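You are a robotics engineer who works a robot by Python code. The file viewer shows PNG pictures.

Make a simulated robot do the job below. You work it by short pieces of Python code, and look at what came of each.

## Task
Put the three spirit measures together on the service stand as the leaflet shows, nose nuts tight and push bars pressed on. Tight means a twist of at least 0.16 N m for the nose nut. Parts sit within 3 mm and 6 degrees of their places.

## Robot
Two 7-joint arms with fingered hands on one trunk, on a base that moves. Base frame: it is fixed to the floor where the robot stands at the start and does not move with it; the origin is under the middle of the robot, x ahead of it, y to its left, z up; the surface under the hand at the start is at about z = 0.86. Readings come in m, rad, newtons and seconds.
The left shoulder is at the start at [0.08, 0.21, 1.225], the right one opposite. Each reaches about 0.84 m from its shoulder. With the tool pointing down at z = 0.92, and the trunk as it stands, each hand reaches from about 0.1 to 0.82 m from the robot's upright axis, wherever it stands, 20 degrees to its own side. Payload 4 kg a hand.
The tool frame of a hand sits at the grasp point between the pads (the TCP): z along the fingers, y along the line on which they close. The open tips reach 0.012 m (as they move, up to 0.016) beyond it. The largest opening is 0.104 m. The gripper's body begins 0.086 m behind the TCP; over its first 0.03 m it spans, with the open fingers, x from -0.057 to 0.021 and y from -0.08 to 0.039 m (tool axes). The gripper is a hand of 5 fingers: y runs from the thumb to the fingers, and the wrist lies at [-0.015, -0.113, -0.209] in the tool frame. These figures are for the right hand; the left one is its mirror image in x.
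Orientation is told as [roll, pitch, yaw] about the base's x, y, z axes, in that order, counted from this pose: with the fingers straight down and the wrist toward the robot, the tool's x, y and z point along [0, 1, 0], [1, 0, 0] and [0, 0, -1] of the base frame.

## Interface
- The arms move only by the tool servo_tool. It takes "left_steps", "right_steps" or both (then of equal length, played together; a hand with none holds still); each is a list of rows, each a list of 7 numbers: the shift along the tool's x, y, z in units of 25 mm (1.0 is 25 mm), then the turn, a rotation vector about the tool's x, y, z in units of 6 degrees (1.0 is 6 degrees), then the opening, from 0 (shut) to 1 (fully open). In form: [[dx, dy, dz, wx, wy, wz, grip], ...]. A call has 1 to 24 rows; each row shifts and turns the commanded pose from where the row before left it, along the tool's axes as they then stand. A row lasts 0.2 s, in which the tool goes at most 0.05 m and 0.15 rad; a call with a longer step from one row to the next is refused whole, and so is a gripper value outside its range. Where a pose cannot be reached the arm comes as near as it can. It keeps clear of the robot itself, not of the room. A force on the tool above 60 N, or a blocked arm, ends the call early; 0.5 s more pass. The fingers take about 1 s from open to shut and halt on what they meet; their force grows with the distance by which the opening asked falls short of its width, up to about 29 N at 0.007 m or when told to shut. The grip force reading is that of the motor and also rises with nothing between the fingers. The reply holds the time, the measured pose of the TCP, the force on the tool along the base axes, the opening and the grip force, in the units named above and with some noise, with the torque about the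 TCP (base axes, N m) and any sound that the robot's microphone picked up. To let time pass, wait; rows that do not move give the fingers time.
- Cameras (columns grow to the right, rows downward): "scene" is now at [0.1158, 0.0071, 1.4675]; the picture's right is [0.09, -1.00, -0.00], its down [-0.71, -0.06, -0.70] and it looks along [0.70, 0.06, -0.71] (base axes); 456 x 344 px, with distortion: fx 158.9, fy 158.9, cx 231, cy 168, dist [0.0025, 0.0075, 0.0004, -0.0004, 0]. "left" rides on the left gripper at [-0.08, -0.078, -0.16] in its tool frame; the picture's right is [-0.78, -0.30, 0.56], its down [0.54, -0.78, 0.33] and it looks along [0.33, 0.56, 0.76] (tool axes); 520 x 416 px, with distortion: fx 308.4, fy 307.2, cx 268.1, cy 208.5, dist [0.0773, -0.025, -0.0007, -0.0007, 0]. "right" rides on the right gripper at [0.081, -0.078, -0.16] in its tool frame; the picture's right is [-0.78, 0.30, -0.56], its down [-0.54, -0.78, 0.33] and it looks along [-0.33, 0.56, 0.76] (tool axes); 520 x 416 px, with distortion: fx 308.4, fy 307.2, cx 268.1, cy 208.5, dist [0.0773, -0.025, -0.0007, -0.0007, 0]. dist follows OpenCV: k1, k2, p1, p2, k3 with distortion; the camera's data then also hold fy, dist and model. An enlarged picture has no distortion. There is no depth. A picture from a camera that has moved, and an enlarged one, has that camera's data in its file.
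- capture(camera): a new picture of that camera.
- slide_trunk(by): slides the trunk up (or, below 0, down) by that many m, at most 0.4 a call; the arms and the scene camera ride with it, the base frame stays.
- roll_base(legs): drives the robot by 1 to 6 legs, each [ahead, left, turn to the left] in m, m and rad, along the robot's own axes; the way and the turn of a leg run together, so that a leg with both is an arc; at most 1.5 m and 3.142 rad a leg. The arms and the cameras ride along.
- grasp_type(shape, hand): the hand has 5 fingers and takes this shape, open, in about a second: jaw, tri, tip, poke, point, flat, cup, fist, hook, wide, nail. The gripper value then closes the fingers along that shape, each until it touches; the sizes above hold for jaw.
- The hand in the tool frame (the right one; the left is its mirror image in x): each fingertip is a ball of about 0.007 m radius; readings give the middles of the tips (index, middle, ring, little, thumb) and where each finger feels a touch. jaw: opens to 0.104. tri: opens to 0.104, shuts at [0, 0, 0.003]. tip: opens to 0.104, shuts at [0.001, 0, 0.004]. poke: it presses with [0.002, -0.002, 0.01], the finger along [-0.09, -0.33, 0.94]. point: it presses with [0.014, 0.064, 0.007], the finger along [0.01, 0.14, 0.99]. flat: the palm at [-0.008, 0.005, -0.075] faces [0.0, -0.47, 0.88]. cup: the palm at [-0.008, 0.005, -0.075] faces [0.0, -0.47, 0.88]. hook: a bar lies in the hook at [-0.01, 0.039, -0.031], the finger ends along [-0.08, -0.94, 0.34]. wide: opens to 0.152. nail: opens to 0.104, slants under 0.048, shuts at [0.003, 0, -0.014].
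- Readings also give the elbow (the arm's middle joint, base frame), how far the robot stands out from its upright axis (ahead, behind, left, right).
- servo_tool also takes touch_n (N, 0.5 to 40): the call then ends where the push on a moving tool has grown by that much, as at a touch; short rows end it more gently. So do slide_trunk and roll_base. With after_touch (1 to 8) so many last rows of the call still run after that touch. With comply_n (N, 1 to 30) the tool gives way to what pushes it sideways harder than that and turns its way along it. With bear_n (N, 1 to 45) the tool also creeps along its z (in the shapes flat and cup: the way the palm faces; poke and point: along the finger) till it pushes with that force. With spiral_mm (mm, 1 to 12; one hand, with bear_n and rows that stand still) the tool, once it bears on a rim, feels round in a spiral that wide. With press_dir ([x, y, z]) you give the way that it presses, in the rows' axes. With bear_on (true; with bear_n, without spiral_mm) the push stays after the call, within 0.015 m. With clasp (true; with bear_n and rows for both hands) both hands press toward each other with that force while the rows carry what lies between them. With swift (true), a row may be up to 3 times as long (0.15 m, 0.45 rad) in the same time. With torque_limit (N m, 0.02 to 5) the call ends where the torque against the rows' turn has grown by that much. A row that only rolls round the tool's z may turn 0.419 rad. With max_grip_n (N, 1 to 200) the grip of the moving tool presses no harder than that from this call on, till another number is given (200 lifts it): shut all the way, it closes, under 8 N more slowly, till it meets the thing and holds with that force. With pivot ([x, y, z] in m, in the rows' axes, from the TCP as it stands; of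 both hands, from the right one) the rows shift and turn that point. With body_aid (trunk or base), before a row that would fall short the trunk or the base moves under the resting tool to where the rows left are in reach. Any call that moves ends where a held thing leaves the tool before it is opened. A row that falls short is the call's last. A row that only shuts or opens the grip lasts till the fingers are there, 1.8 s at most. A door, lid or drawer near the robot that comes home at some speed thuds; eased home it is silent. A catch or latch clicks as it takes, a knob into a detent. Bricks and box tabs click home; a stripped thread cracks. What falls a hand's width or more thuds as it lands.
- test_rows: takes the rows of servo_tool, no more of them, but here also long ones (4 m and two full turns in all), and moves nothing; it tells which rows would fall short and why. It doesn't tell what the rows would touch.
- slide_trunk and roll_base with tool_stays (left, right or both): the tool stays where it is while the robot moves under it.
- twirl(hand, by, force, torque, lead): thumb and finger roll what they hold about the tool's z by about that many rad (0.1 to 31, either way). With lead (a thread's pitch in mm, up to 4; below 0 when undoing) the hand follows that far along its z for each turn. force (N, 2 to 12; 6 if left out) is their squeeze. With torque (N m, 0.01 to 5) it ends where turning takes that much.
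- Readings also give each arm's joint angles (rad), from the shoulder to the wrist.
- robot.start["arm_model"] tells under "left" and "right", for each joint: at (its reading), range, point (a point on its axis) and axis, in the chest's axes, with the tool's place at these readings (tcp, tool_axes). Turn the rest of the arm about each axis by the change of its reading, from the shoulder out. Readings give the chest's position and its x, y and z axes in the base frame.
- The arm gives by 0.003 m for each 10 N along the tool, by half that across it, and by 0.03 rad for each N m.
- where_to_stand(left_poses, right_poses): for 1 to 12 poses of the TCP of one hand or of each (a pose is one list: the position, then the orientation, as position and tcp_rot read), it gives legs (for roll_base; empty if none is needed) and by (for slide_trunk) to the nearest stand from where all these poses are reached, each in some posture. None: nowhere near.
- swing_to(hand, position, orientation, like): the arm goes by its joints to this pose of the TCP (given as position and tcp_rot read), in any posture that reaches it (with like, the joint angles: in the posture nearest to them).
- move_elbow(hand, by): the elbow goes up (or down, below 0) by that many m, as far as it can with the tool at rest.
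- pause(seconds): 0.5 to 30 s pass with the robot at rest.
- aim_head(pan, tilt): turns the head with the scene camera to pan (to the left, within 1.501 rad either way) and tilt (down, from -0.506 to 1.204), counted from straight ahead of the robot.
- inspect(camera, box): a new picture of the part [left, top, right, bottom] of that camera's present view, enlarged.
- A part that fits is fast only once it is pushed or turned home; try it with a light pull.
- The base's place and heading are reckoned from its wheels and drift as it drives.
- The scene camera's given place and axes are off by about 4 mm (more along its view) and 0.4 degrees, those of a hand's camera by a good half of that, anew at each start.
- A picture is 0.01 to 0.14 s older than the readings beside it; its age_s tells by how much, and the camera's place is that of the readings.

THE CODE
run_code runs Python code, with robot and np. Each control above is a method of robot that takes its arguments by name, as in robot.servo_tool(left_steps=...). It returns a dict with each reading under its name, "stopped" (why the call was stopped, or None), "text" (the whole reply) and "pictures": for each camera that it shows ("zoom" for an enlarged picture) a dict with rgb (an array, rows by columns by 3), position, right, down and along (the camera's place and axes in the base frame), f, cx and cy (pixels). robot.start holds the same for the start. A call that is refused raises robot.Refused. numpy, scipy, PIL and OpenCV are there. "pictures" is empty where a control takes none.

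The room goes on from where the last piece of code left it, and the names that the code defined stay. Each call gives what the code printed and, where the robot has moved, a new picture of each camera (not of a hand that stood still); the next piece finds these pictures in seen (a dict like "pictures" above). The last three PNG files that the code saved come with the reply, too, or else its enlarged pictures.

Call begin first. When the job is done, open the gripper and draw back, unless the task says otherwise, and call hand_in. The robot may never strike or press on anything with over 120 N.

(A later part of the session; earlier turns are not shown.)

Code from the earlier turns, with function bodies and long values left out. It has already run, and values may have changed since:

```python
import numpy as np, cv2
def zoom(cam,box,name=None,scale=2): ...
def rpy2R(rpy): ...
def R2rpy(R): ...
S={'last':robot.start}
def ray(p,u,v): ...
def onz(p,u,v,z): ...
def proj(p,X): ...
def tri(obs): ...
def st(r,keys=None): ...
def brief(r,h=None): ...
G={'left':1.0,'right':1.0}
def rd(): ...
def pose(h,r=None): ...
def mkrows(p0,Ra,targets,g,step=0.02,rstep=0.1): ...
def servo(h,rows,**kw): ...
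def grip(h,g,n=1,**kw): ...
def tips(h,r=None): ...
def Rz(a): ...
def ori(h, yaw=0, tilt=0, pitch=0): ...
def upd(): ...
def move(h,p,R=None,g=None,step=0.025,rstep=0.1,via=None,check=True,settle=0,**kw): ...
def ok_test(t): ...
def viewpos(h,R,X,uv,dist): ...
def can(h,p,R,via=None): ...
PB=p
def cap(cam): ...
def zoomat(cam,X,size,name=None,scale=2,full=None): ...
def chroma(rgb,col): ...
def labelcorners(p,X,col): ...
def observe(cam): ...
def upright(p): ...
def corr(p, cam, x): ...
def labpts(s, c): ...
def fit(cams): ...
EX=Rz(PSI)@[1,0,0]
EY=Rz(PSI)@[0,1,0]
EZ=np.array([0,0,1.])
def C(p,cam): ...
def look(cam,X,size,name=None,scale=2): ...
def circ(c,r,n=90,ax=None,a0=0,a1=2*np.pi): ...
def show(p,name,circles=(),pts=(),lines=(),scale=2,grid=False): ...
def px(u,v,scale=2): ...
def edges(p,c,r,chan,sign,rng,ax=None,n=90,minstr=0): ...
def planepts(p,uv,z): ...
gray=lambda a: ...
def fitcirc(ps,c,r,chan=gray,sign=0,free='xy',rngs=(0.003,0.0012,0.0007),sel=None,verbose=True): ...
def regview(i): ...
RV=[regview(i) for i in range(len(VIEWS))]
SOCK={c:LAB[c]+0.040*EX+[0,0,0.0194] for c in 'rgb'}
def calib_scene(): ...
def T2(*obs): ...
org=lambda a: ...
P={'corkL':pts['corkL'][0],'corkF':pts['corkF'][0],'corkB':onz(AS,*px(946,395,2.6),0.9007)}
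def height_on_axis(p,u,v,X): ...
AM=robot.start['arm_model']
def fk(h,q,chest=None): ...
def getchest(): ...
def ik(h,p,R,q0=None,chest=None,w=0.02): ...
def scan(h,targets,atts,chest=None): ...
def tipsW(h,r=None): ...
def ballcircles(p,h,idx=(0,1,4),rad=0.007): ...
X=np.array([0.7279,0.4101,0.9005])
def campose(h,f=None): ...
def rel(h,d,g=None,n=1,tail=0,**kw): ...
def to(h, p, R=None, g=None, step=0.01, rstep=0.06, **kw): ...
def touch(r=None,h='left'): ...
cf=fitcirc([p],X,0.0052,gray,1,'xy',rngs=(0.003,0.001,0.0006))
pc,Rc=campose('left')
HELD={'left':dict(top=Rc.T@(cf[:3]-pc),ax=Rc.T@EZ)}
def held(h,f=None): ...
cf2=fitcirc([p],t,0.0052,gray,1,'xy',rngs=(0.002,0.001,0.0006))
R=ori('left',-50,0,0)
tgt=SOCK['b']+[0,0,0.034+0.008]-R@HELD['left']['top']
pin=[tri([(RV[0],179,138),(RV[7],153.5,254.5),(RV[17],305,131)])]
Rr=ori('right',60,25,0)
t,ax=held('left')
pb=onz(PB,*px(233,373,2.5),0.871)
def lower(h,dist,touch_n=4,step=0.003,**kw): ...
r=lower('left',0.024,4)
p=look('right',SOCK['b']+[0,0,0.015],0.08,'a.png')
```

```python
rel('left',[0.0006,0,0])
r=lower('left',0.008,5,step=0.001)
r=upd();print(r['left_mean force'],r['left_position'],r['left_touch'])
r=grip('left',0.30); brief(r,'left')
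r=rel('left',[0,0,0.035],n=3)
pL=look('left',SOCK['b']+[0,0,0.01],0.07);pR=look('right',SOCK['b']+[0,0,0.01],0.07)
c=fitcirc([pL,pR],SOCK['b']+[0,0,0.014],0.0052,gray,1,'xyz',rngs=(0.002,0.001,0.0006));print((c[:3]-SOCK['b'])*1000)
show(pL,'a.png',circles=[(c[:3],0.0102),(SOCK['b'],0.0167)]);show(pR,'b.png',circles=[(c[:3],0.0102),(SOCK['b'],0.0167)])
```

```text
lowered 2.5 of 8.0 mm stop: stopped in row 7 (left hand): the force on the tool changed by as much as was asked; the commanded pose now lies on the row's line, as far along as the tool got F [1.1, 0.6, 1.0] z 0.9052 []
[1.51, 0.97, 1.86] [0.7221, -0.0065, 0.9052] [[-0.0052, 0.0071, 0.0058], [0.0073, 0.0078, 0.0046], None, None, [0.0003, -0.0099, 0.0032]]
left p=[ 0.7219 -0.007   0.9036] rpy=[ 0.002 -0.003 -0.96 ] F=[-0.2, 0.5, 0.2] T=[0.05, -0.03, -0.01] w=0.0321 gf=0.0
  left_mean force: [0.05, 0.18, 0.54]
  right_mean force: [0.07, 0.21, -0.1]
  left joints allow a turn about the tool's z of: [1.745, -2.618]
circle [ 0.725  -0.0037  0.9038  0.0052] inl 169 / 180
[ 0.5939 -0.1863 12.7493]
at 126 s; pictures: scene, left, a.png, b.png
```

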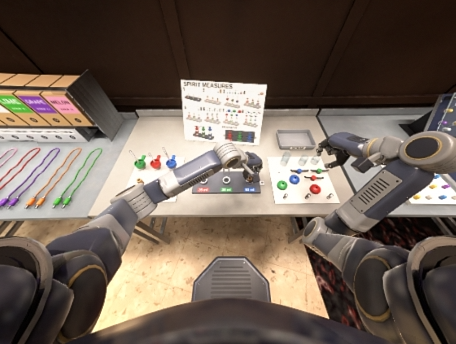

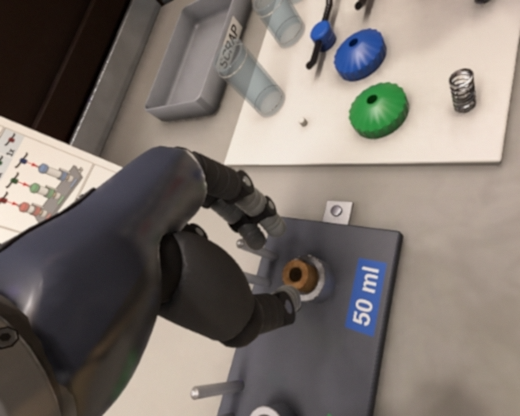

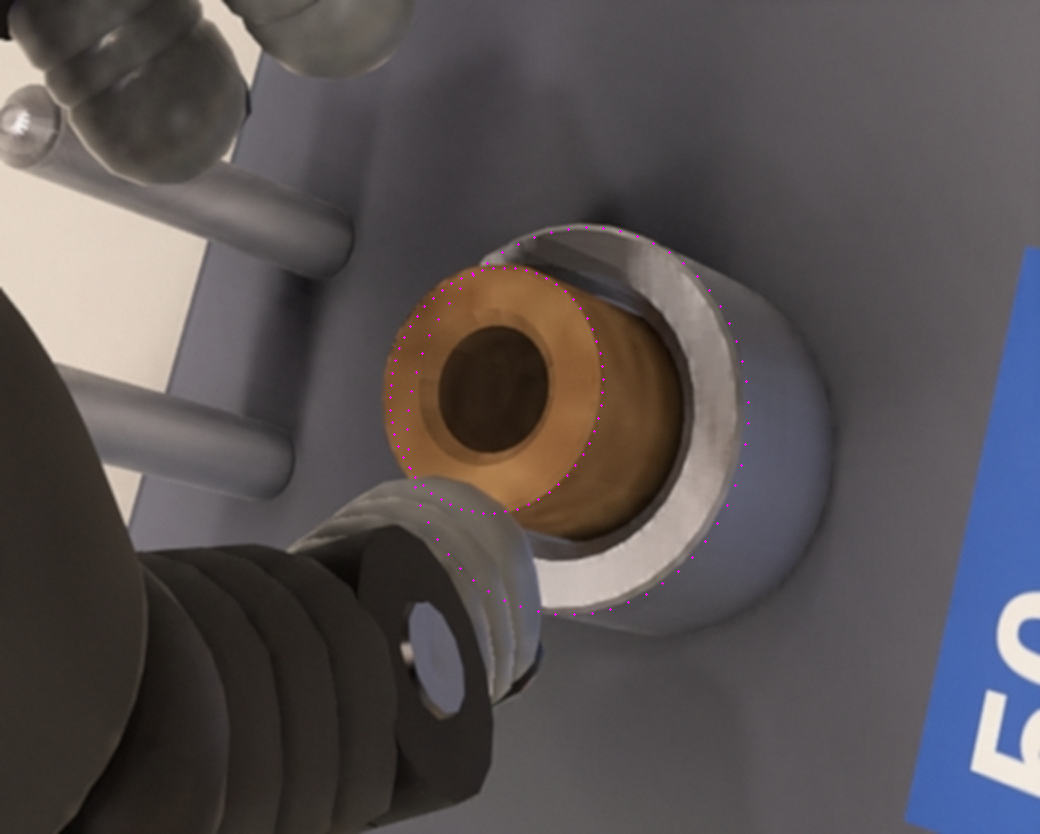

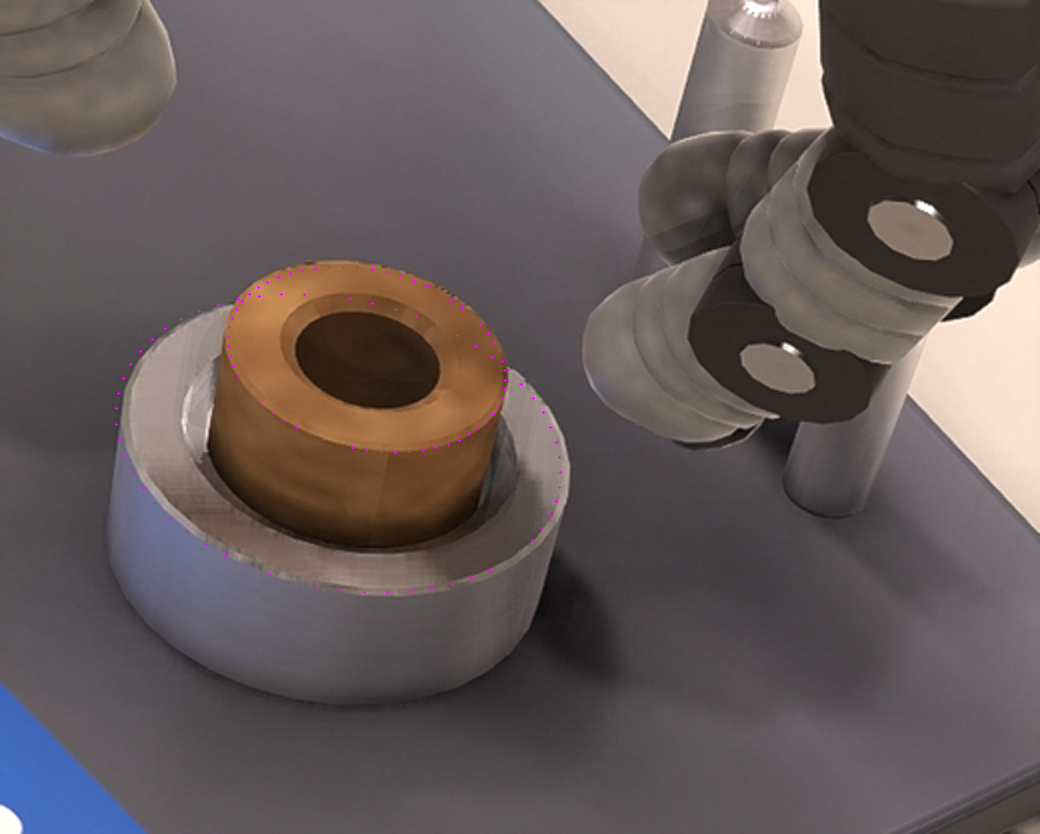

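```python
def hover_cork(X,yaw,via=None):
    R=ori('left',yaw,0,0)
    r=move('left',X+[0,0,0.03],R,g=0.38,via=(via or [])+[(X+[0,0,0.07],R)]);upd()
    p=look('left',X+[0,0,0.01],0.08)
    cf=fitcirc([p],X-[0,0,0.0007],0.0052,gray,1,'xy',rngs=(0.003,0.001,0.0006));cf[2]=X[2]
    show(p,'a.png',circles=[(cf[:3],0.0102),(cf[:3]-[0,0,0.034],0.0102)])
    return cf[:3]
r=rel('left',[0,0,0.045],n=2)
X=np.array([0.7610,0.4921,0.9005])
cf=hover_cork(X,-15,via=[([0.69,0.25,0.985],ori('left',-30)),([0.70,0.47,0.985],ori('left',-15))])
p=look('scene',X+[0,0,0.03],0.2,'b.png')
```

```text
circle [0.7624 0.4932 0.8998 0.0052] inl 90 / 90
at 133 s; pictures: scene, left, a.png, b.png
```

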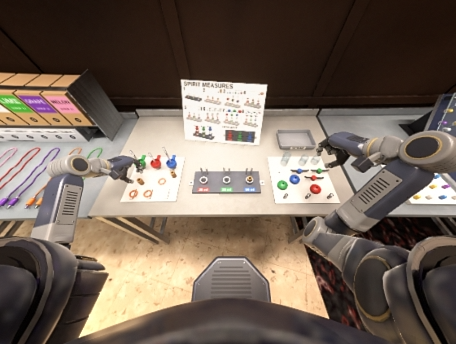

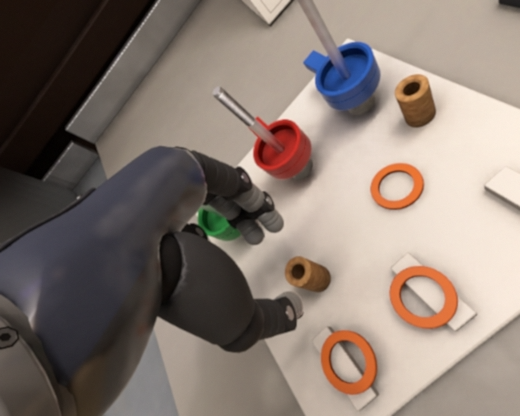

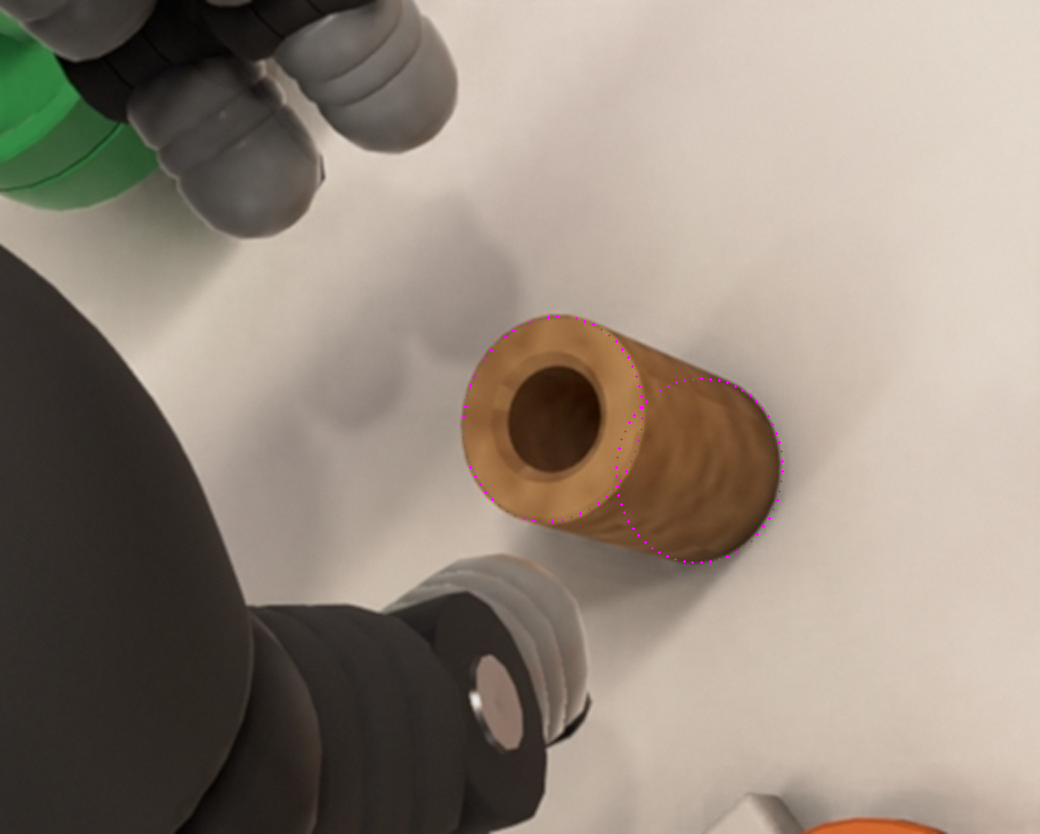

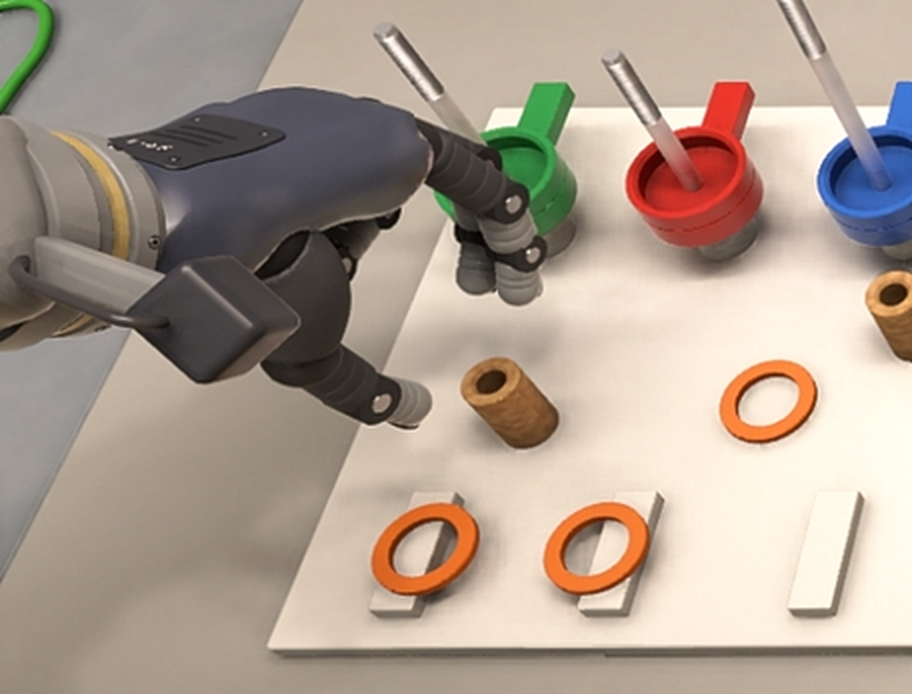

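```python
def grab_cork(cf):
    pc,Rc=campose('left')
    r=to('left',cf-0.0015*Rc[:,0]-0.0003*Rc[:,1]-[0,0,0.0025],touch_n=3)
    if r['stopped']: raise RuntimeError('touch')
    r=grip('left',0.0,max_grip_n=10); brief(r,'left')
    p=look('left',cf,0.07);c=fitcirc([p],cf-[0,0,0.0007],0.0052,gray,1,'xy',rngs=(0.003,0.001,0.0006));c[2]=cf[2]
    pc,Rc=campose('left');HELD['left']=dict(top=Rc.T@(c[:3]-pc),ax=Rc.T@EZ);print('in tool',HELD['left']['top'])
    r=rel('left',[0,0,0.05],n=3)
    p=look('left',pose('left')[0],0.07);t,ax=held('left')
    c=fitcirc([p],t-[0,0,0.0007],0.0052,gray,1,'xy',rngs=(0.002,0.001,0.0006));c[2]=t[2]
    pc,Rc=campose('left');HELD['left']['top']=Rc.T@(c[:3]-pc);print('in tool',HELD['left']['top'])
def over_socket(c,via):
    R=ori('left',-50,0,0)
    tgt=SOCK[c]+[0,0,0.034+0.007]-R@HELD['left']['top']
    r=move('left',tgt,R,via=via+[([tgt[0],tgt[1],0.975],R)]);upd()
    p=look('left',SOCK[c]+[0,0,0.02],0.08);t,ax=held('left')
    s=fitcirc([p],SOCK[c],0.0167,gray,-1,'xy',rngs=(0.002,0.001,0.0006))
    print('cork bottom - socket',(t-0.034*ax-s[:3])*1000)
    show(p,'a.png',circles=[(t,0.0102),(t-0.034*ax,0.0102),(s[:3],0.0167)])
    p=look('right',SOCK[c]+[0,0,0.02],0.08)
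    if p: show(p,'b.png',circles=[(t,0.0102),(t-0.034*ax,0.0102),(SOCK[c],0.0167)])
    return t-0.034*ax-s[:3]
grab_cork(cf)
d=over_socket('g',[([0.70,0.47,0.975],ori('left',-15)),([0.69,0.25,0.975],ori('left',-40))])
```

```text
left p=[0.7596 0.4915 0.9002] rpy=[ 0.002  0.005 -0.344] F=[-0.6, 0.1, -0.1] T=[-0.01, 0.02, -0.01] w=0.0139 gf=9.7
  left_mean force: [0.25, 0.09, -0.04]
  left_touch: [[-0.0063, 0.0059, 0.0044], [0.0054, 0.0073, 0.0044], None, None, [-0.0001, -0.0129, 0.0034]]
  right_mean force: [0.0, 0.12, 0.11]
  left joints allow a turn about the tool's z of: [2.443, -2.269]
circle [0.7604 0.4938 0.8998 0.0052] inl 67 / 90
in tool [ 0.0026 -0.0016 -0.0006]
circle [0.7609 0.4937 0.9485 0.0052] inl 87 / 90
in tool [ 0.0029 -0.0005 -0.0006]
circle [0.735  0.1018 0.891  0.0167] inl 53 / 59
cork bottom - socket [-2.0027  1.3479  7.0404]
at 143 s; pictures: scene, left, a.png
```

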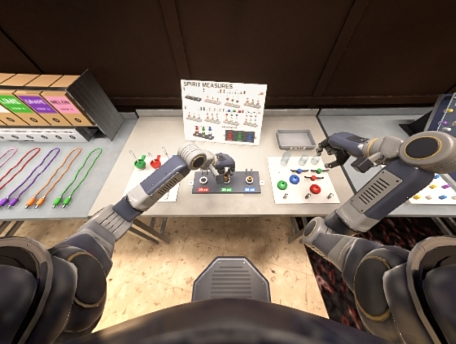

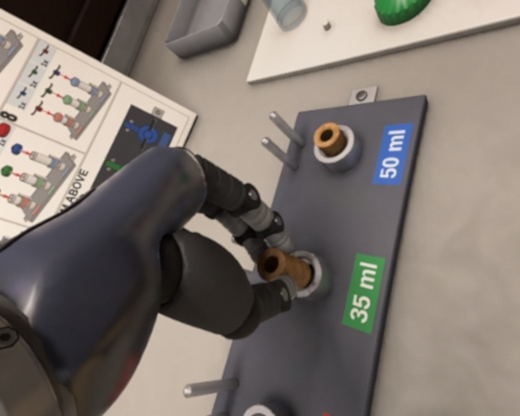

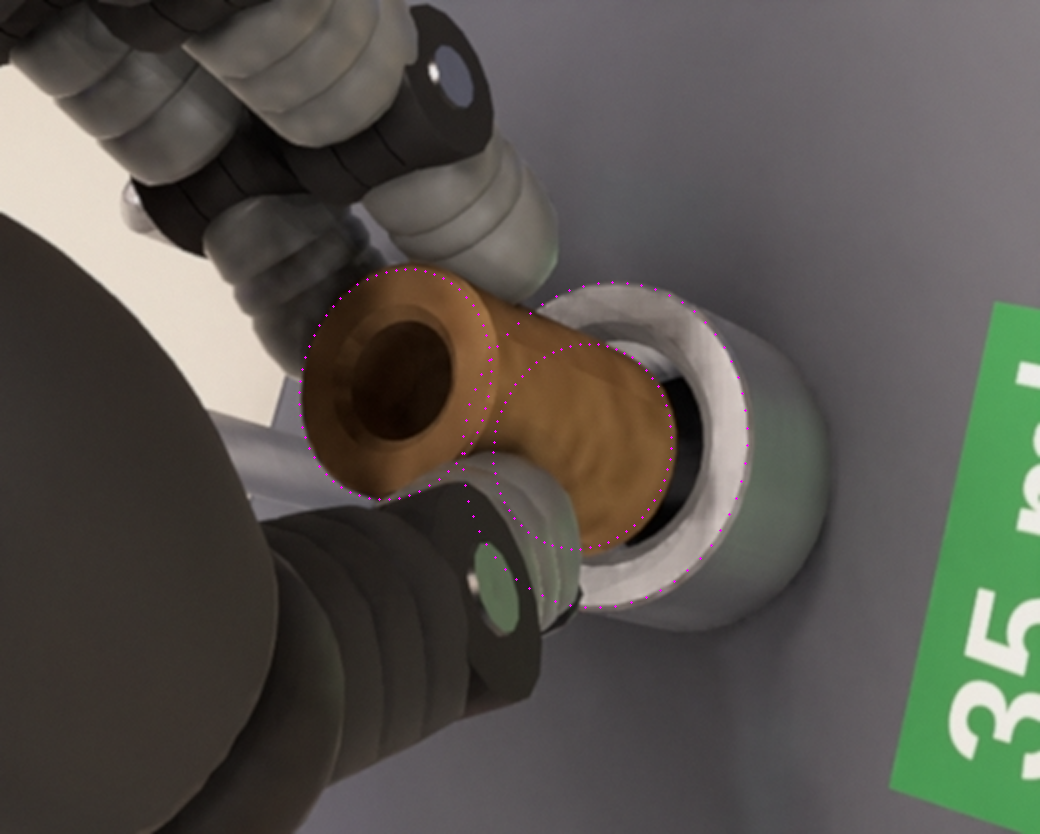

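```python
def seat_cork(c,d):
    rel('left',[-d[0],-d[1],0],tail=1)
    r=lower('left',d[2]+0.015,5)
    if r['stopped']: raise RuntimeError('early touch')
    r=lower('left',0.010,5,step=0.001)
    r=grip('left',0.30)
    r=rel('left',[0,0,0.035],n=3)
    pL=look('left',SOCK[c]+[0,0,0.01],0.07)
    s=fitcirc([pL],SOCK[c],0.0167,gray,-1,'xy',rngs=(0.002,0.001,0.0006))
    show(pL,'a.png',circles=[(s[:3]+[0,0,0.0135],0.0102),(s[:3],0.0167)])
    r=rel('left',[0,0,0.045],n=2)
seat_cork('g',d)
for a in [(70,0,0),(60,10,0),(80,10,0)]:
    R=ori('left',*a);print(a,can('left',P['corkB']+[0,0,0.03],R,via=[([0.70,0.30,0.99],R)]))
```

```text
lowered 23.6 of 22.0 mm stop: None F [0.2, -0.1, 1.0] z 0.9087 []
lowered 3.8 of 10.0 mm stop: stopped in row 9 (left hand): the force on the tool changed by as much as was asked; the commanded pose now lies on the row's line, as far along as the tool got F [2.0, -1.2, 0.0] z 0.9049 []
circle [0.7341 0.1004 0.891  0.0167] inl 59 / 65
(70, 0, 0) (True, 'every row is in reach')
(60, 10, 0) (True, 'every row is in reach')
(80, 10, 0) (True, 'every row is in reach')
at 152 s; pictures: scene, left, a.png
```

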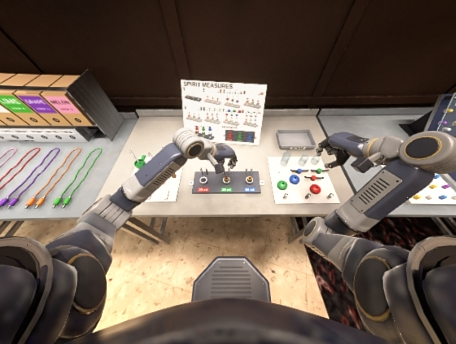

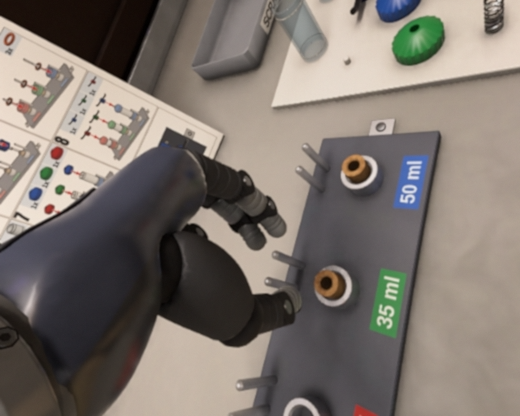

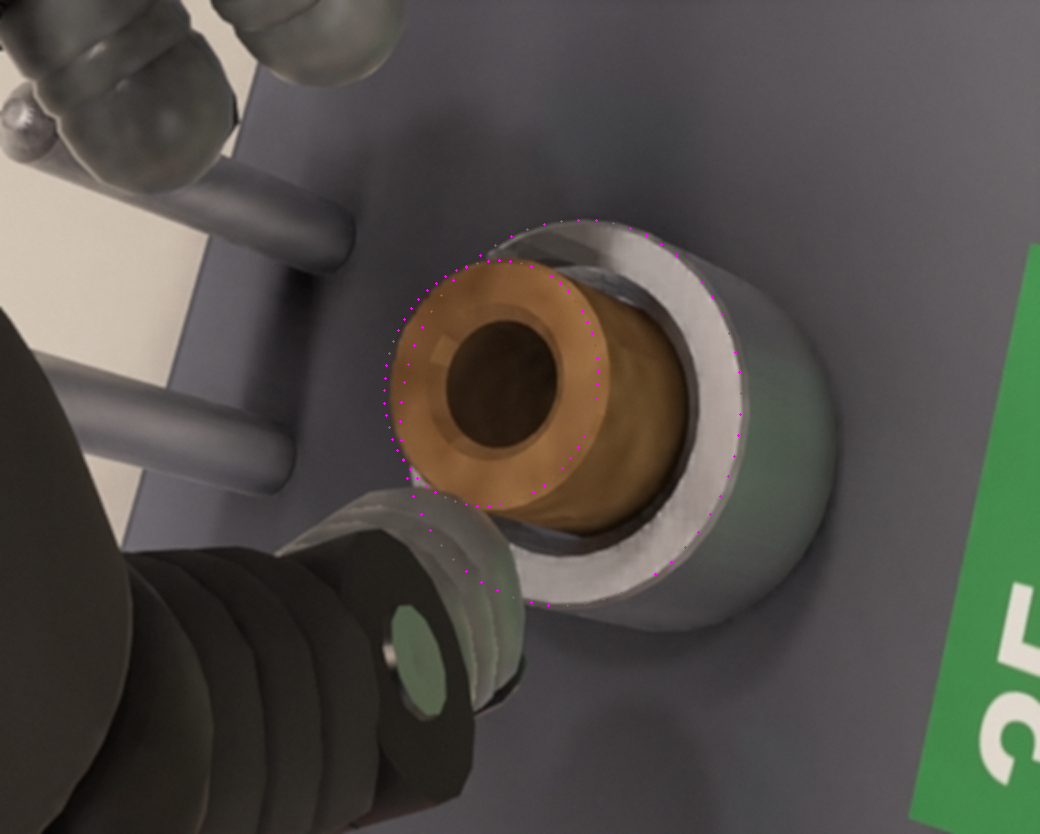

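```python
X=P['corkB'].copy();X[2]=0.9005
R=ori('left',85,0,0)
r=move('left',[0.70,0.33,0.99],R,g=0.38,via=[([0.68,0.25,0.99],ori('left',10))]); brief(r,'left');print(r['left_joint angles'],r['left_elbow'])
r=move('left',X+[-0.02,0,0.035],R,step=0.015);upd()
p=look('left',X+[0,0,0.01],0.1)
cf=fitcirc([p],X-[0,0,0.0007],0.0052,gray,1,'xy',rngs=(0.003,0.001,0.0006));cf[2]=X[2];cf=cf[:3]
show(p,'a.png',circles=[(cf[:3],0.0102),(cf[:3]-[0,0,0.034],0.0102)])
p=look('scene',X+[0,0,0.05],0.25,'b.png')
```

```text
left p=[0.6975 0.3284 0.9885] rpy=[0.005 0.002 1.396] F=[-0.4, 0.9, -0.2] T=[0.0, 0.0, 0.0] w=0.0377 gf=0.1
  left joints allow a turn about the tool's z of: [2.269, -2.269]
[-0.639, 0.463, 0.513, 1.799, -0.998, -2.014, 1.108] [0.4297, 0.2367, 1.0104]
circle [0.7876 0.3491 0.8998 0.0052] inl 90 / 90
at 161 s; pictures: scene, left, a.png, b.png
```

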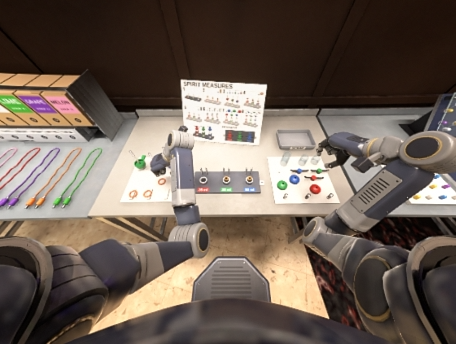

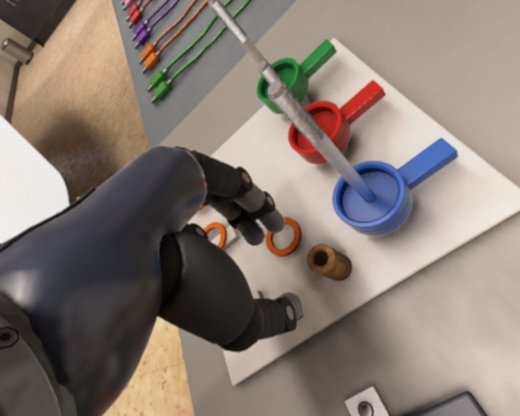

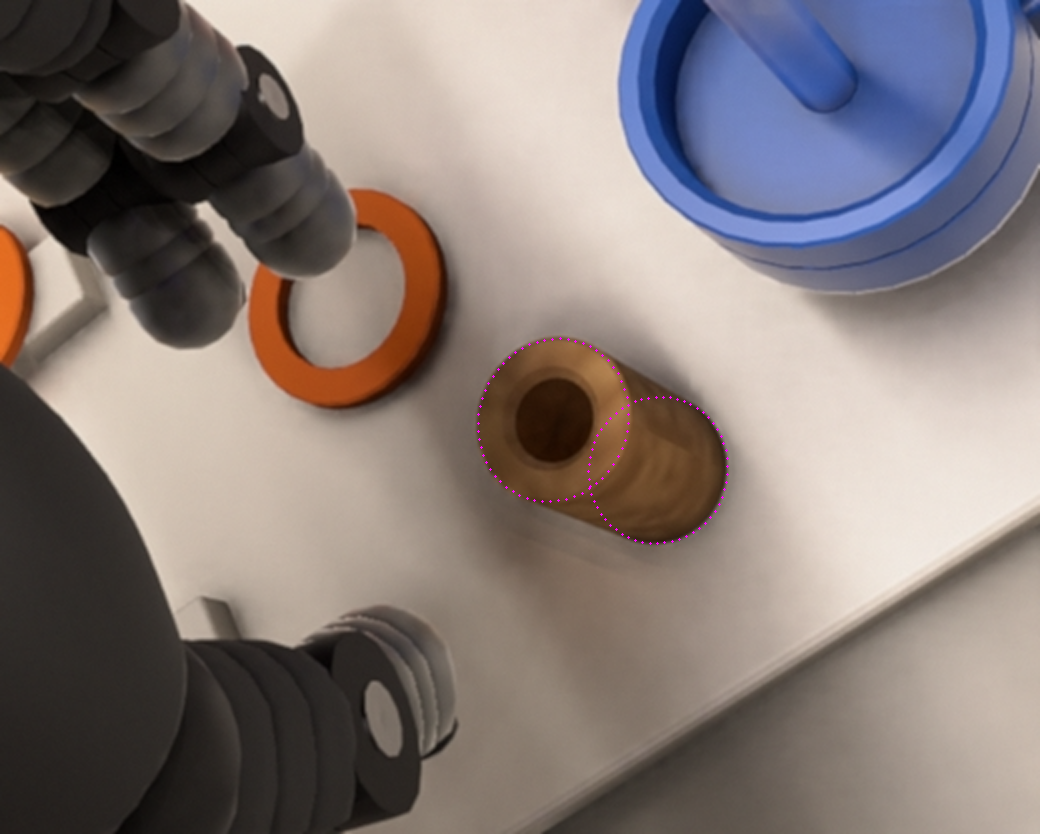

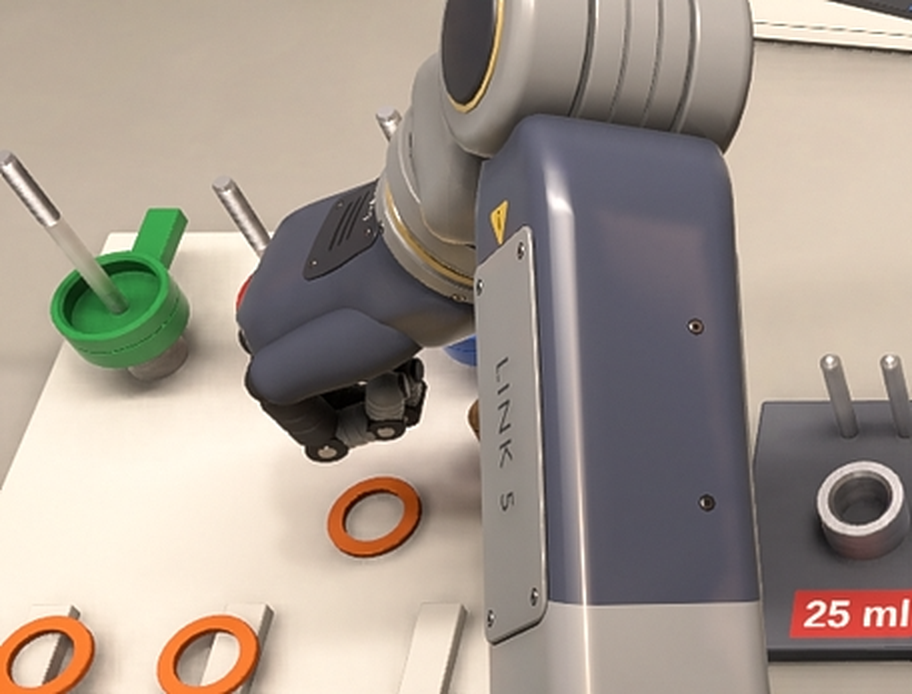

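```python
pc,Rc=campose('left')
r=to('left',cf-0.0015*Rc[:,0]-0.0003*Rc[:,1]+[0,0,0.022],touch_n=3); brief(r,'left')
p=look('left',X+[0,0,0.01],0.08)
cf=fitcirc([p],X-[0,0,0.0007],0.0052,gray,1,'xy',rngs=(0.003,0.001,0.0006));cf[2]=X[2];cf=cf[:3]
grab_cork(cf)
d=over_socket('r',[([0.72,0.33,0.975],ori('left',85)),([0.69,0.27,0.975],ori('left',10))])
```

```text
left p=[0.7872 0.3492 0.9228] rpy=[0.003 0.    1.397] F=[0.1, -0.3, -0.2] T=[0.03, -0.01, 0.0] w=0.0377 gf=0.1
  left joints allow a turn about the tool's z of: [4.712, -1.92]
circle [0.7878 0.3487 0.8998 0.0052] inl 62 / 65
left p=[0.7882 0.3476 0.8979] rpy=[0.003 0.    1.397] F=[-0.3, 0.4, 0.3] T=[0.01, -0.03, -0.03] w=0.0112 gf=9.6
  left_mean force: [0.01, 0.28, -0.03]
  left_touch: [[-0.0063, 0.0065, 0.0048], [0.0059, 0.0089, 0.0047], None, None, [-0.0001, -0.0105, 0.0031]]
  right_mean force: [-0.03, -0.09, 0.02]
  left joints allow a turn about the tool's z of: [4.538, -1.745]
circle [0.7877 0.3506 0.8998 0.0052] inl 48 / 48
in tool [ 0.0025  0.0006 -0.0027]
circle [0.7869 0.3502 0.9498 0.0052] inl 66 / 70
in tool [ 0.0023  0.0004 -0.0027]
circle [0.7428 0.2053 0.891  0.0167] inl 52 / 57
cork bottom - socket [-0.7419  0.6164  5.588 ]
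at 174 s; pictures: scene, left, a.png
```

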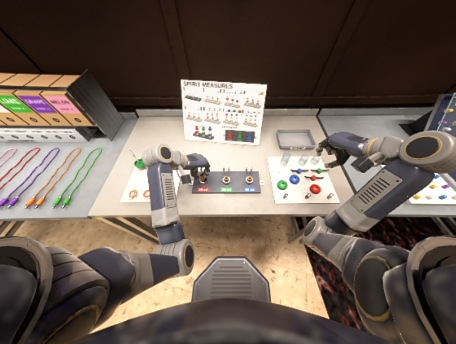

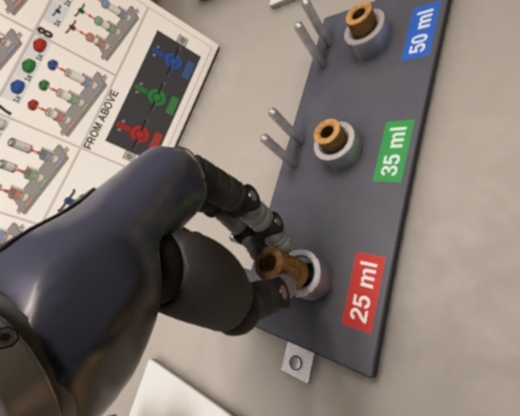

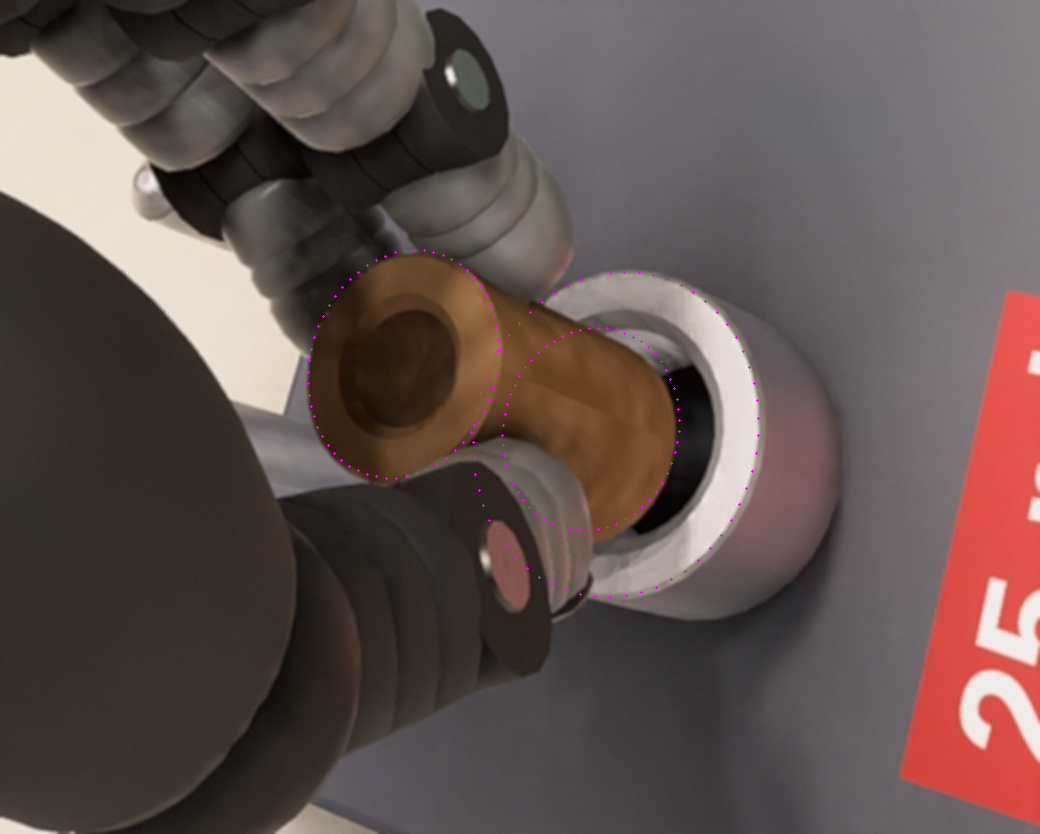

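```python
seat_cork('r',d+[0,0.0005,0])
for a in [(90,25,0),(75,25,0),(65,25,0),(75,30,0)]:
    R=ori('left',*a)
    o=[]
    for n,Xb in dict(bb=P['bodyb']-[0,0,.01],br=P['bodyr']-[0,0,.01],bg=P['bodyg']-[0,0,.01],sb=SOCK['b']+[0,0,.023],sbH=SOCK['b']+[0,0,.07],sbHH=SOCK['b']+[0,0,.16],sgHH=SOCK['g']+[0,0,.14],srHH=SOCK['r']+[0,0,.12]).items():
        q,e,J=ik('left',Xb,R);lo,hi=np.array(AM['left']['range']).T;mg=np.minimum(q-lo,hi-q)
        o.append(f"{n}:{'X%.0f'%(e*1000) if e>0.002 else 'j%d %.2f'%(mg.argmin()+1,mg.min())} e{J[3][1].round(2)}")
    print(a,' | '.join(o))
```

```text
lowered 8.9 of 20.6 mm stop: stopped in row 5 (left hand): the force on the tool changed by as much as was asked; the commanded pose now lies on the row's line, as far along as the tool got F [-0.1, 1.2, -0.3] z 0.9187 []
Traceback (most recent call last):
  File "code34", line 1, in <module>
    seat_cork('r',d+[0,0.0005,0])
    ~~~~~~~~~^^^^^^^^^^^^^^^^^^^^
  File "code31", line 4, in seat_cork
    if r['stopped']: raise RuntimeError('early touch')
                     ^^^^^^^^^^^^^^^^^^^^^^^^^^^^^^^^^
RuntimeError: early touch
at 176 s; pictures: scene, left
```

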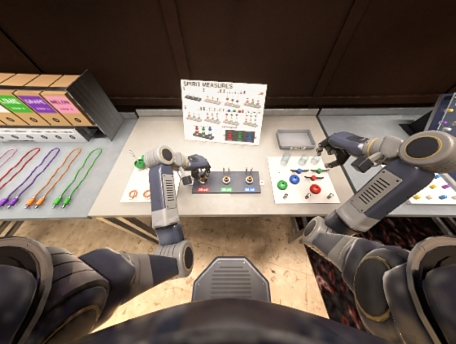

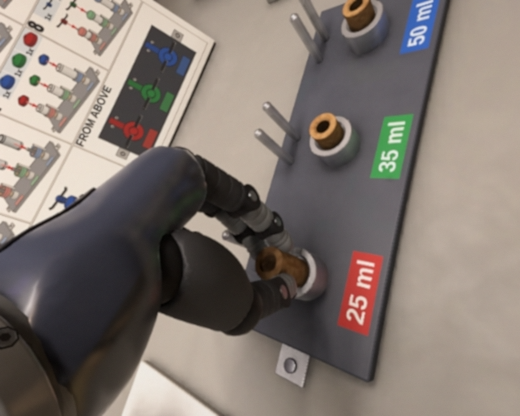

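```python
r=upd();brief(r,'left')
p=look('left',SOCK['r']+[0,0,0.015],0.07);t,ax=held('left')
s=fitcirc([p],SOCK['r'],0.0167,gray,-1,'xy',rngs=(0.002,0.001,0.0006))
print('cork bottom - socket',(t-0.034*ax-s[:3])*1000)
show(p,'a.png',circles=[(t,0.0102),(t-0.034*ax,0.0102),(s[:3],0.0167)])
p=look('scene',SOCK['r']+[0,0,0.015],0.07,'b.png',2.5)
```

```text
left p=[0.7412 0.2038 0.9187] rpy=[ 0.002 -0.001 -0.953] F=[-0.1, 0.3, 0.2] T=[0.01, 0.0, -0.02] w=0.0103 gf=10.2
  left_mean force: [0.15, -0.39, -0.53]
  left_touch: [[-0.006, 0.0073, 0.0049], [0.0051, 0.0087, 0.0046], None, None, [-0.0009, -0.01, 0.0027]]
  right_mean force: [0.02, 0.15, 0.35]
circle [0.7416 0.2051 0.891  0.0167] inl 42 / 49
cork bottom - socket [ 0.4448 -0.6265 -4.0497]
at 177 s; pictures: scene, a.png, b.png
```

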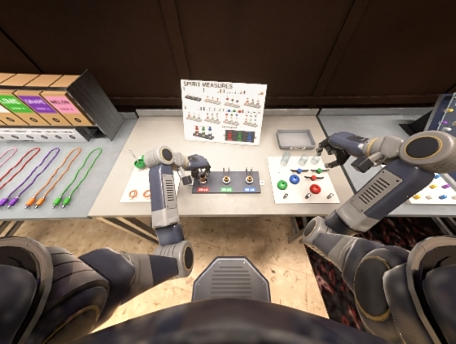

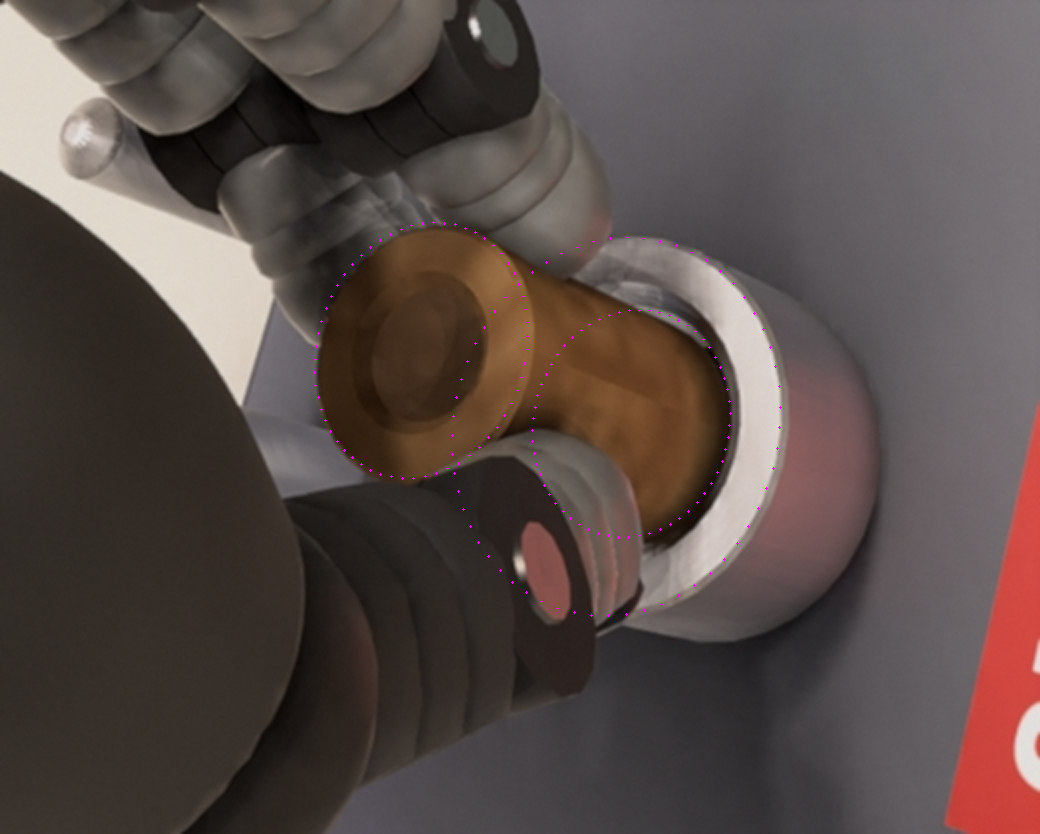

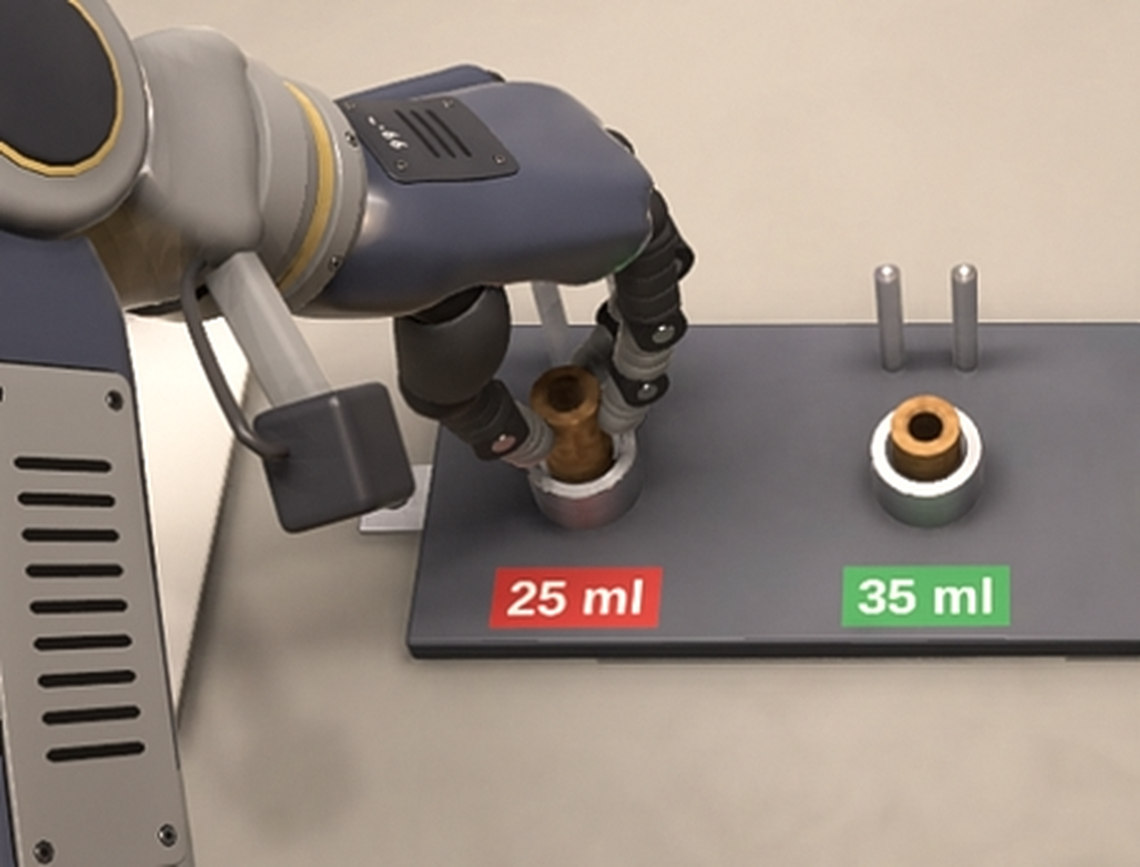

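```python
r=lower('left',0.012,6,step=0.0015)
if not r['stopped']:
    r=lower('left',0.009,5,step=0.001)
r=upd();brief(r,'left')
p=look('scene',SOCK['r']+[0,0,0.015],0.07,'b.png',2.5)
```

```text
lowered 11.6 of 12.0 mm stop: None F [-0.2, 0.1, -0.4] z 0.9071 []
lowered 1.6 of 9.0 mm stop: stopped in row 7 (left hand): the force on the tool changed by as much as was asked; the commanded pose now lies on the row's line, as far along as the tool got F [-0.5, 0.5, 1.7] z 0.9055 []
left p=[0.7415 0.2045 0.9055] rpy=[ 0.002 -0.001 -0.953] F=[0.4, -0.1, 2.4] T=[-0.06, 0.0, 0.0] w=0.0101 gf=10.1
  left_mean force: [-0.04, -0.18, 1.79]
  left_touch: [[-0.0073, 0.008, 0.0062], [0.0052, 0.0083, 0.0036], None, None, [-0.0001, -0.0098, 0.0029]]
  right_mean force: [-0.22, 0.32, 0.2]
at 181 s; pictures: scene, left, b.png
```

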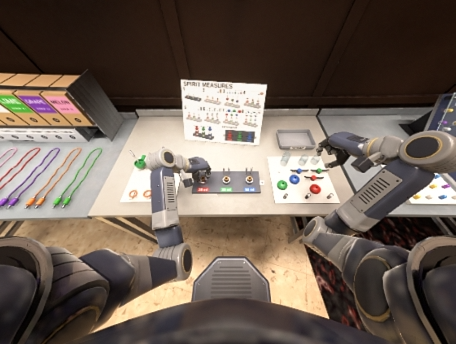

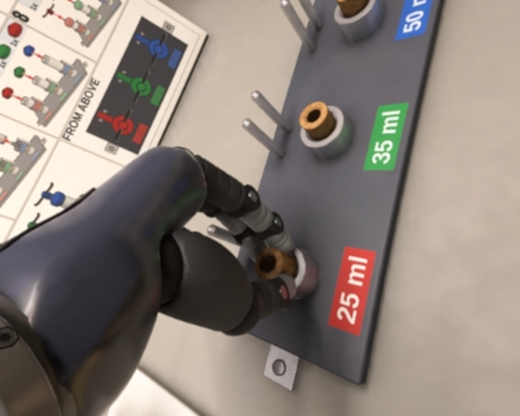

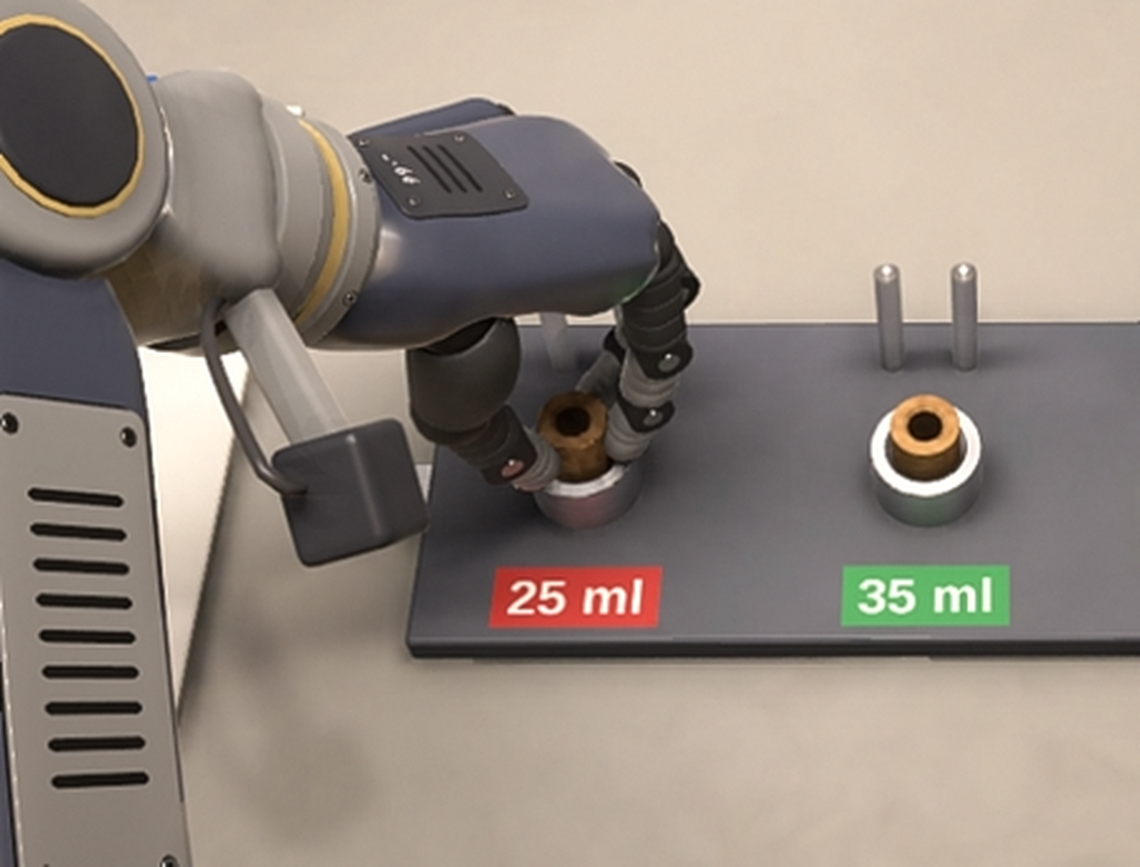

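```python
r=grip('left',0.30)
r=rel('left',[0,0,0.035],n=3)
pL=look('left',SOCK['r']+[0,0,0.01],0.07)
s=fitcirc([pL],SOCK['r'],0.0167,gray,-1,'xy',rngs=(0.002,0.001,0.0006))
show(pL,'a.png',circles=[(s[:3]+[0,0,0.0135],0.0102),(s[:3],0.0167)])
r=rel('left',[0,0,0.045],n=2)
r=move('left',[0.66,0.33,1.0],ori('left',0,10,0))
p=look('scene',SOCK['g']+[0,0,0.0],0.2)
show(p,'b.png',circles=[(SOCK[c]+[0,0,0.0135],0.0102) for c in 'rgb']+[(SOCK[c],0.0167) for c in 'rgb'],scale=3)
for a in [(90,25,0),(75,25,0),(65,25,0),(75,30,0)]:
    R=ori('left',*a)
    o=[]
    for n,Xb in dict(bb=P['bodyb']-[0,0,.01],br=P['bodyr']-[0,0,.01],bg=P['bodyg']-[0,0,.01],sb=SOCK['b']+[0,0,.023],sbH=SOCK['b']+[0,0,.07],sbHH=SOCK['b']+[0,0,.16],sgHH=SOCK['g']+[0,0,.14],srHH=SOCK['r']+[0,0,.12]).items():
        q,e,J=ik('left',Xb,R);lo,hi=np.array(AM['left']['range']).T;mg=np.minimum(q-lo,hi-q)
        o.append(f"{n}:{'X%.0f'%(e*1000) if e>0.002 else 'j%d %.2f'%(mg.argmin()+1,mg.min())} e{J[3][1].round(2)}")
    print(a,' | '.join(o))
```

```text
circle [0.7431 0.2066 0.891  0.0167] inl 55 / 61
(90, 25, 0) bb:j6 0.82 e[0.44 0.2  1.03] | br:j6 0.92 e[0.46 0.22 1.03] | bg:j6 1.04 e[0.5  0.23 1.04] | sb:j6 0.50 e[0.37 0.06 1.13] | sbH:j6 0.48 e[0.36 0.05 1.16] | sbHH:j6 0.43 e[0.35 0.03 1.21] | sgHH:j1 0.41 e[0.33 0.05 1.15] | srHH:j1 0.46 e[0.35 0.09 1.1 ]
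(75, 25, 0) bb:j6 0.89 e[0.42 0.23 1.01] | br:j6 0.99 e[0.45 0.23 1.02] | bg:j6 1.07 e[0.49 0.25 1.03] | sb:j1 0.48 e[0.35 0.11 1.08] | sbH:j1 0.44 e[0.34 0.09 1.1 ] | sbHH:j1 0.39 e[0.33 0.05 1.15] | sgHH:j1 0.41 e[0.34 0.1  1.09] | srHH:j1 0.47 e[0.35 0.14 1.05]
(65, 25, 0) bb:j6 0.94 e[0.41 0.24 1.  ] | br:j6 1.01 e[0.44 0.24 1.01] | bg:j6 1.06 e[0.49 0.26 1.03] | sb:j1 0.52 e[0.36 0.15 1.04] | sbH:j1 0.47 e[0.35 0.12 1.06] | sbHH:j1 0.41 e[0.34 0.08 1.11] | sgHH:j1 0.44 e[0.34 0.13 1.06] | srHH:j1 0.52 e[0.35 0.17 1.02]
(75, 30, 0) bb:j6 0.95 e[0.4  0.25 1.  ] | br:j6 1.05 e[0.43 0.24 1.01] | bg:j6 1.13 e[0.48 0.25 1.02] | sb:j1 0.48 e[0.35 0.13 1.06] | sbH:j1 0.44 e[0.34 0.11 1.07] | sbHH:j1 0.39 e[0.33 0.07 1.12] | sgHH:j1 0.42 e[0.34 0.12 1.06] | srHH:j1 0.49 e[0.35 0.18 1.02]
at 187 s; pictures: scene, left, a.png, b.png
```

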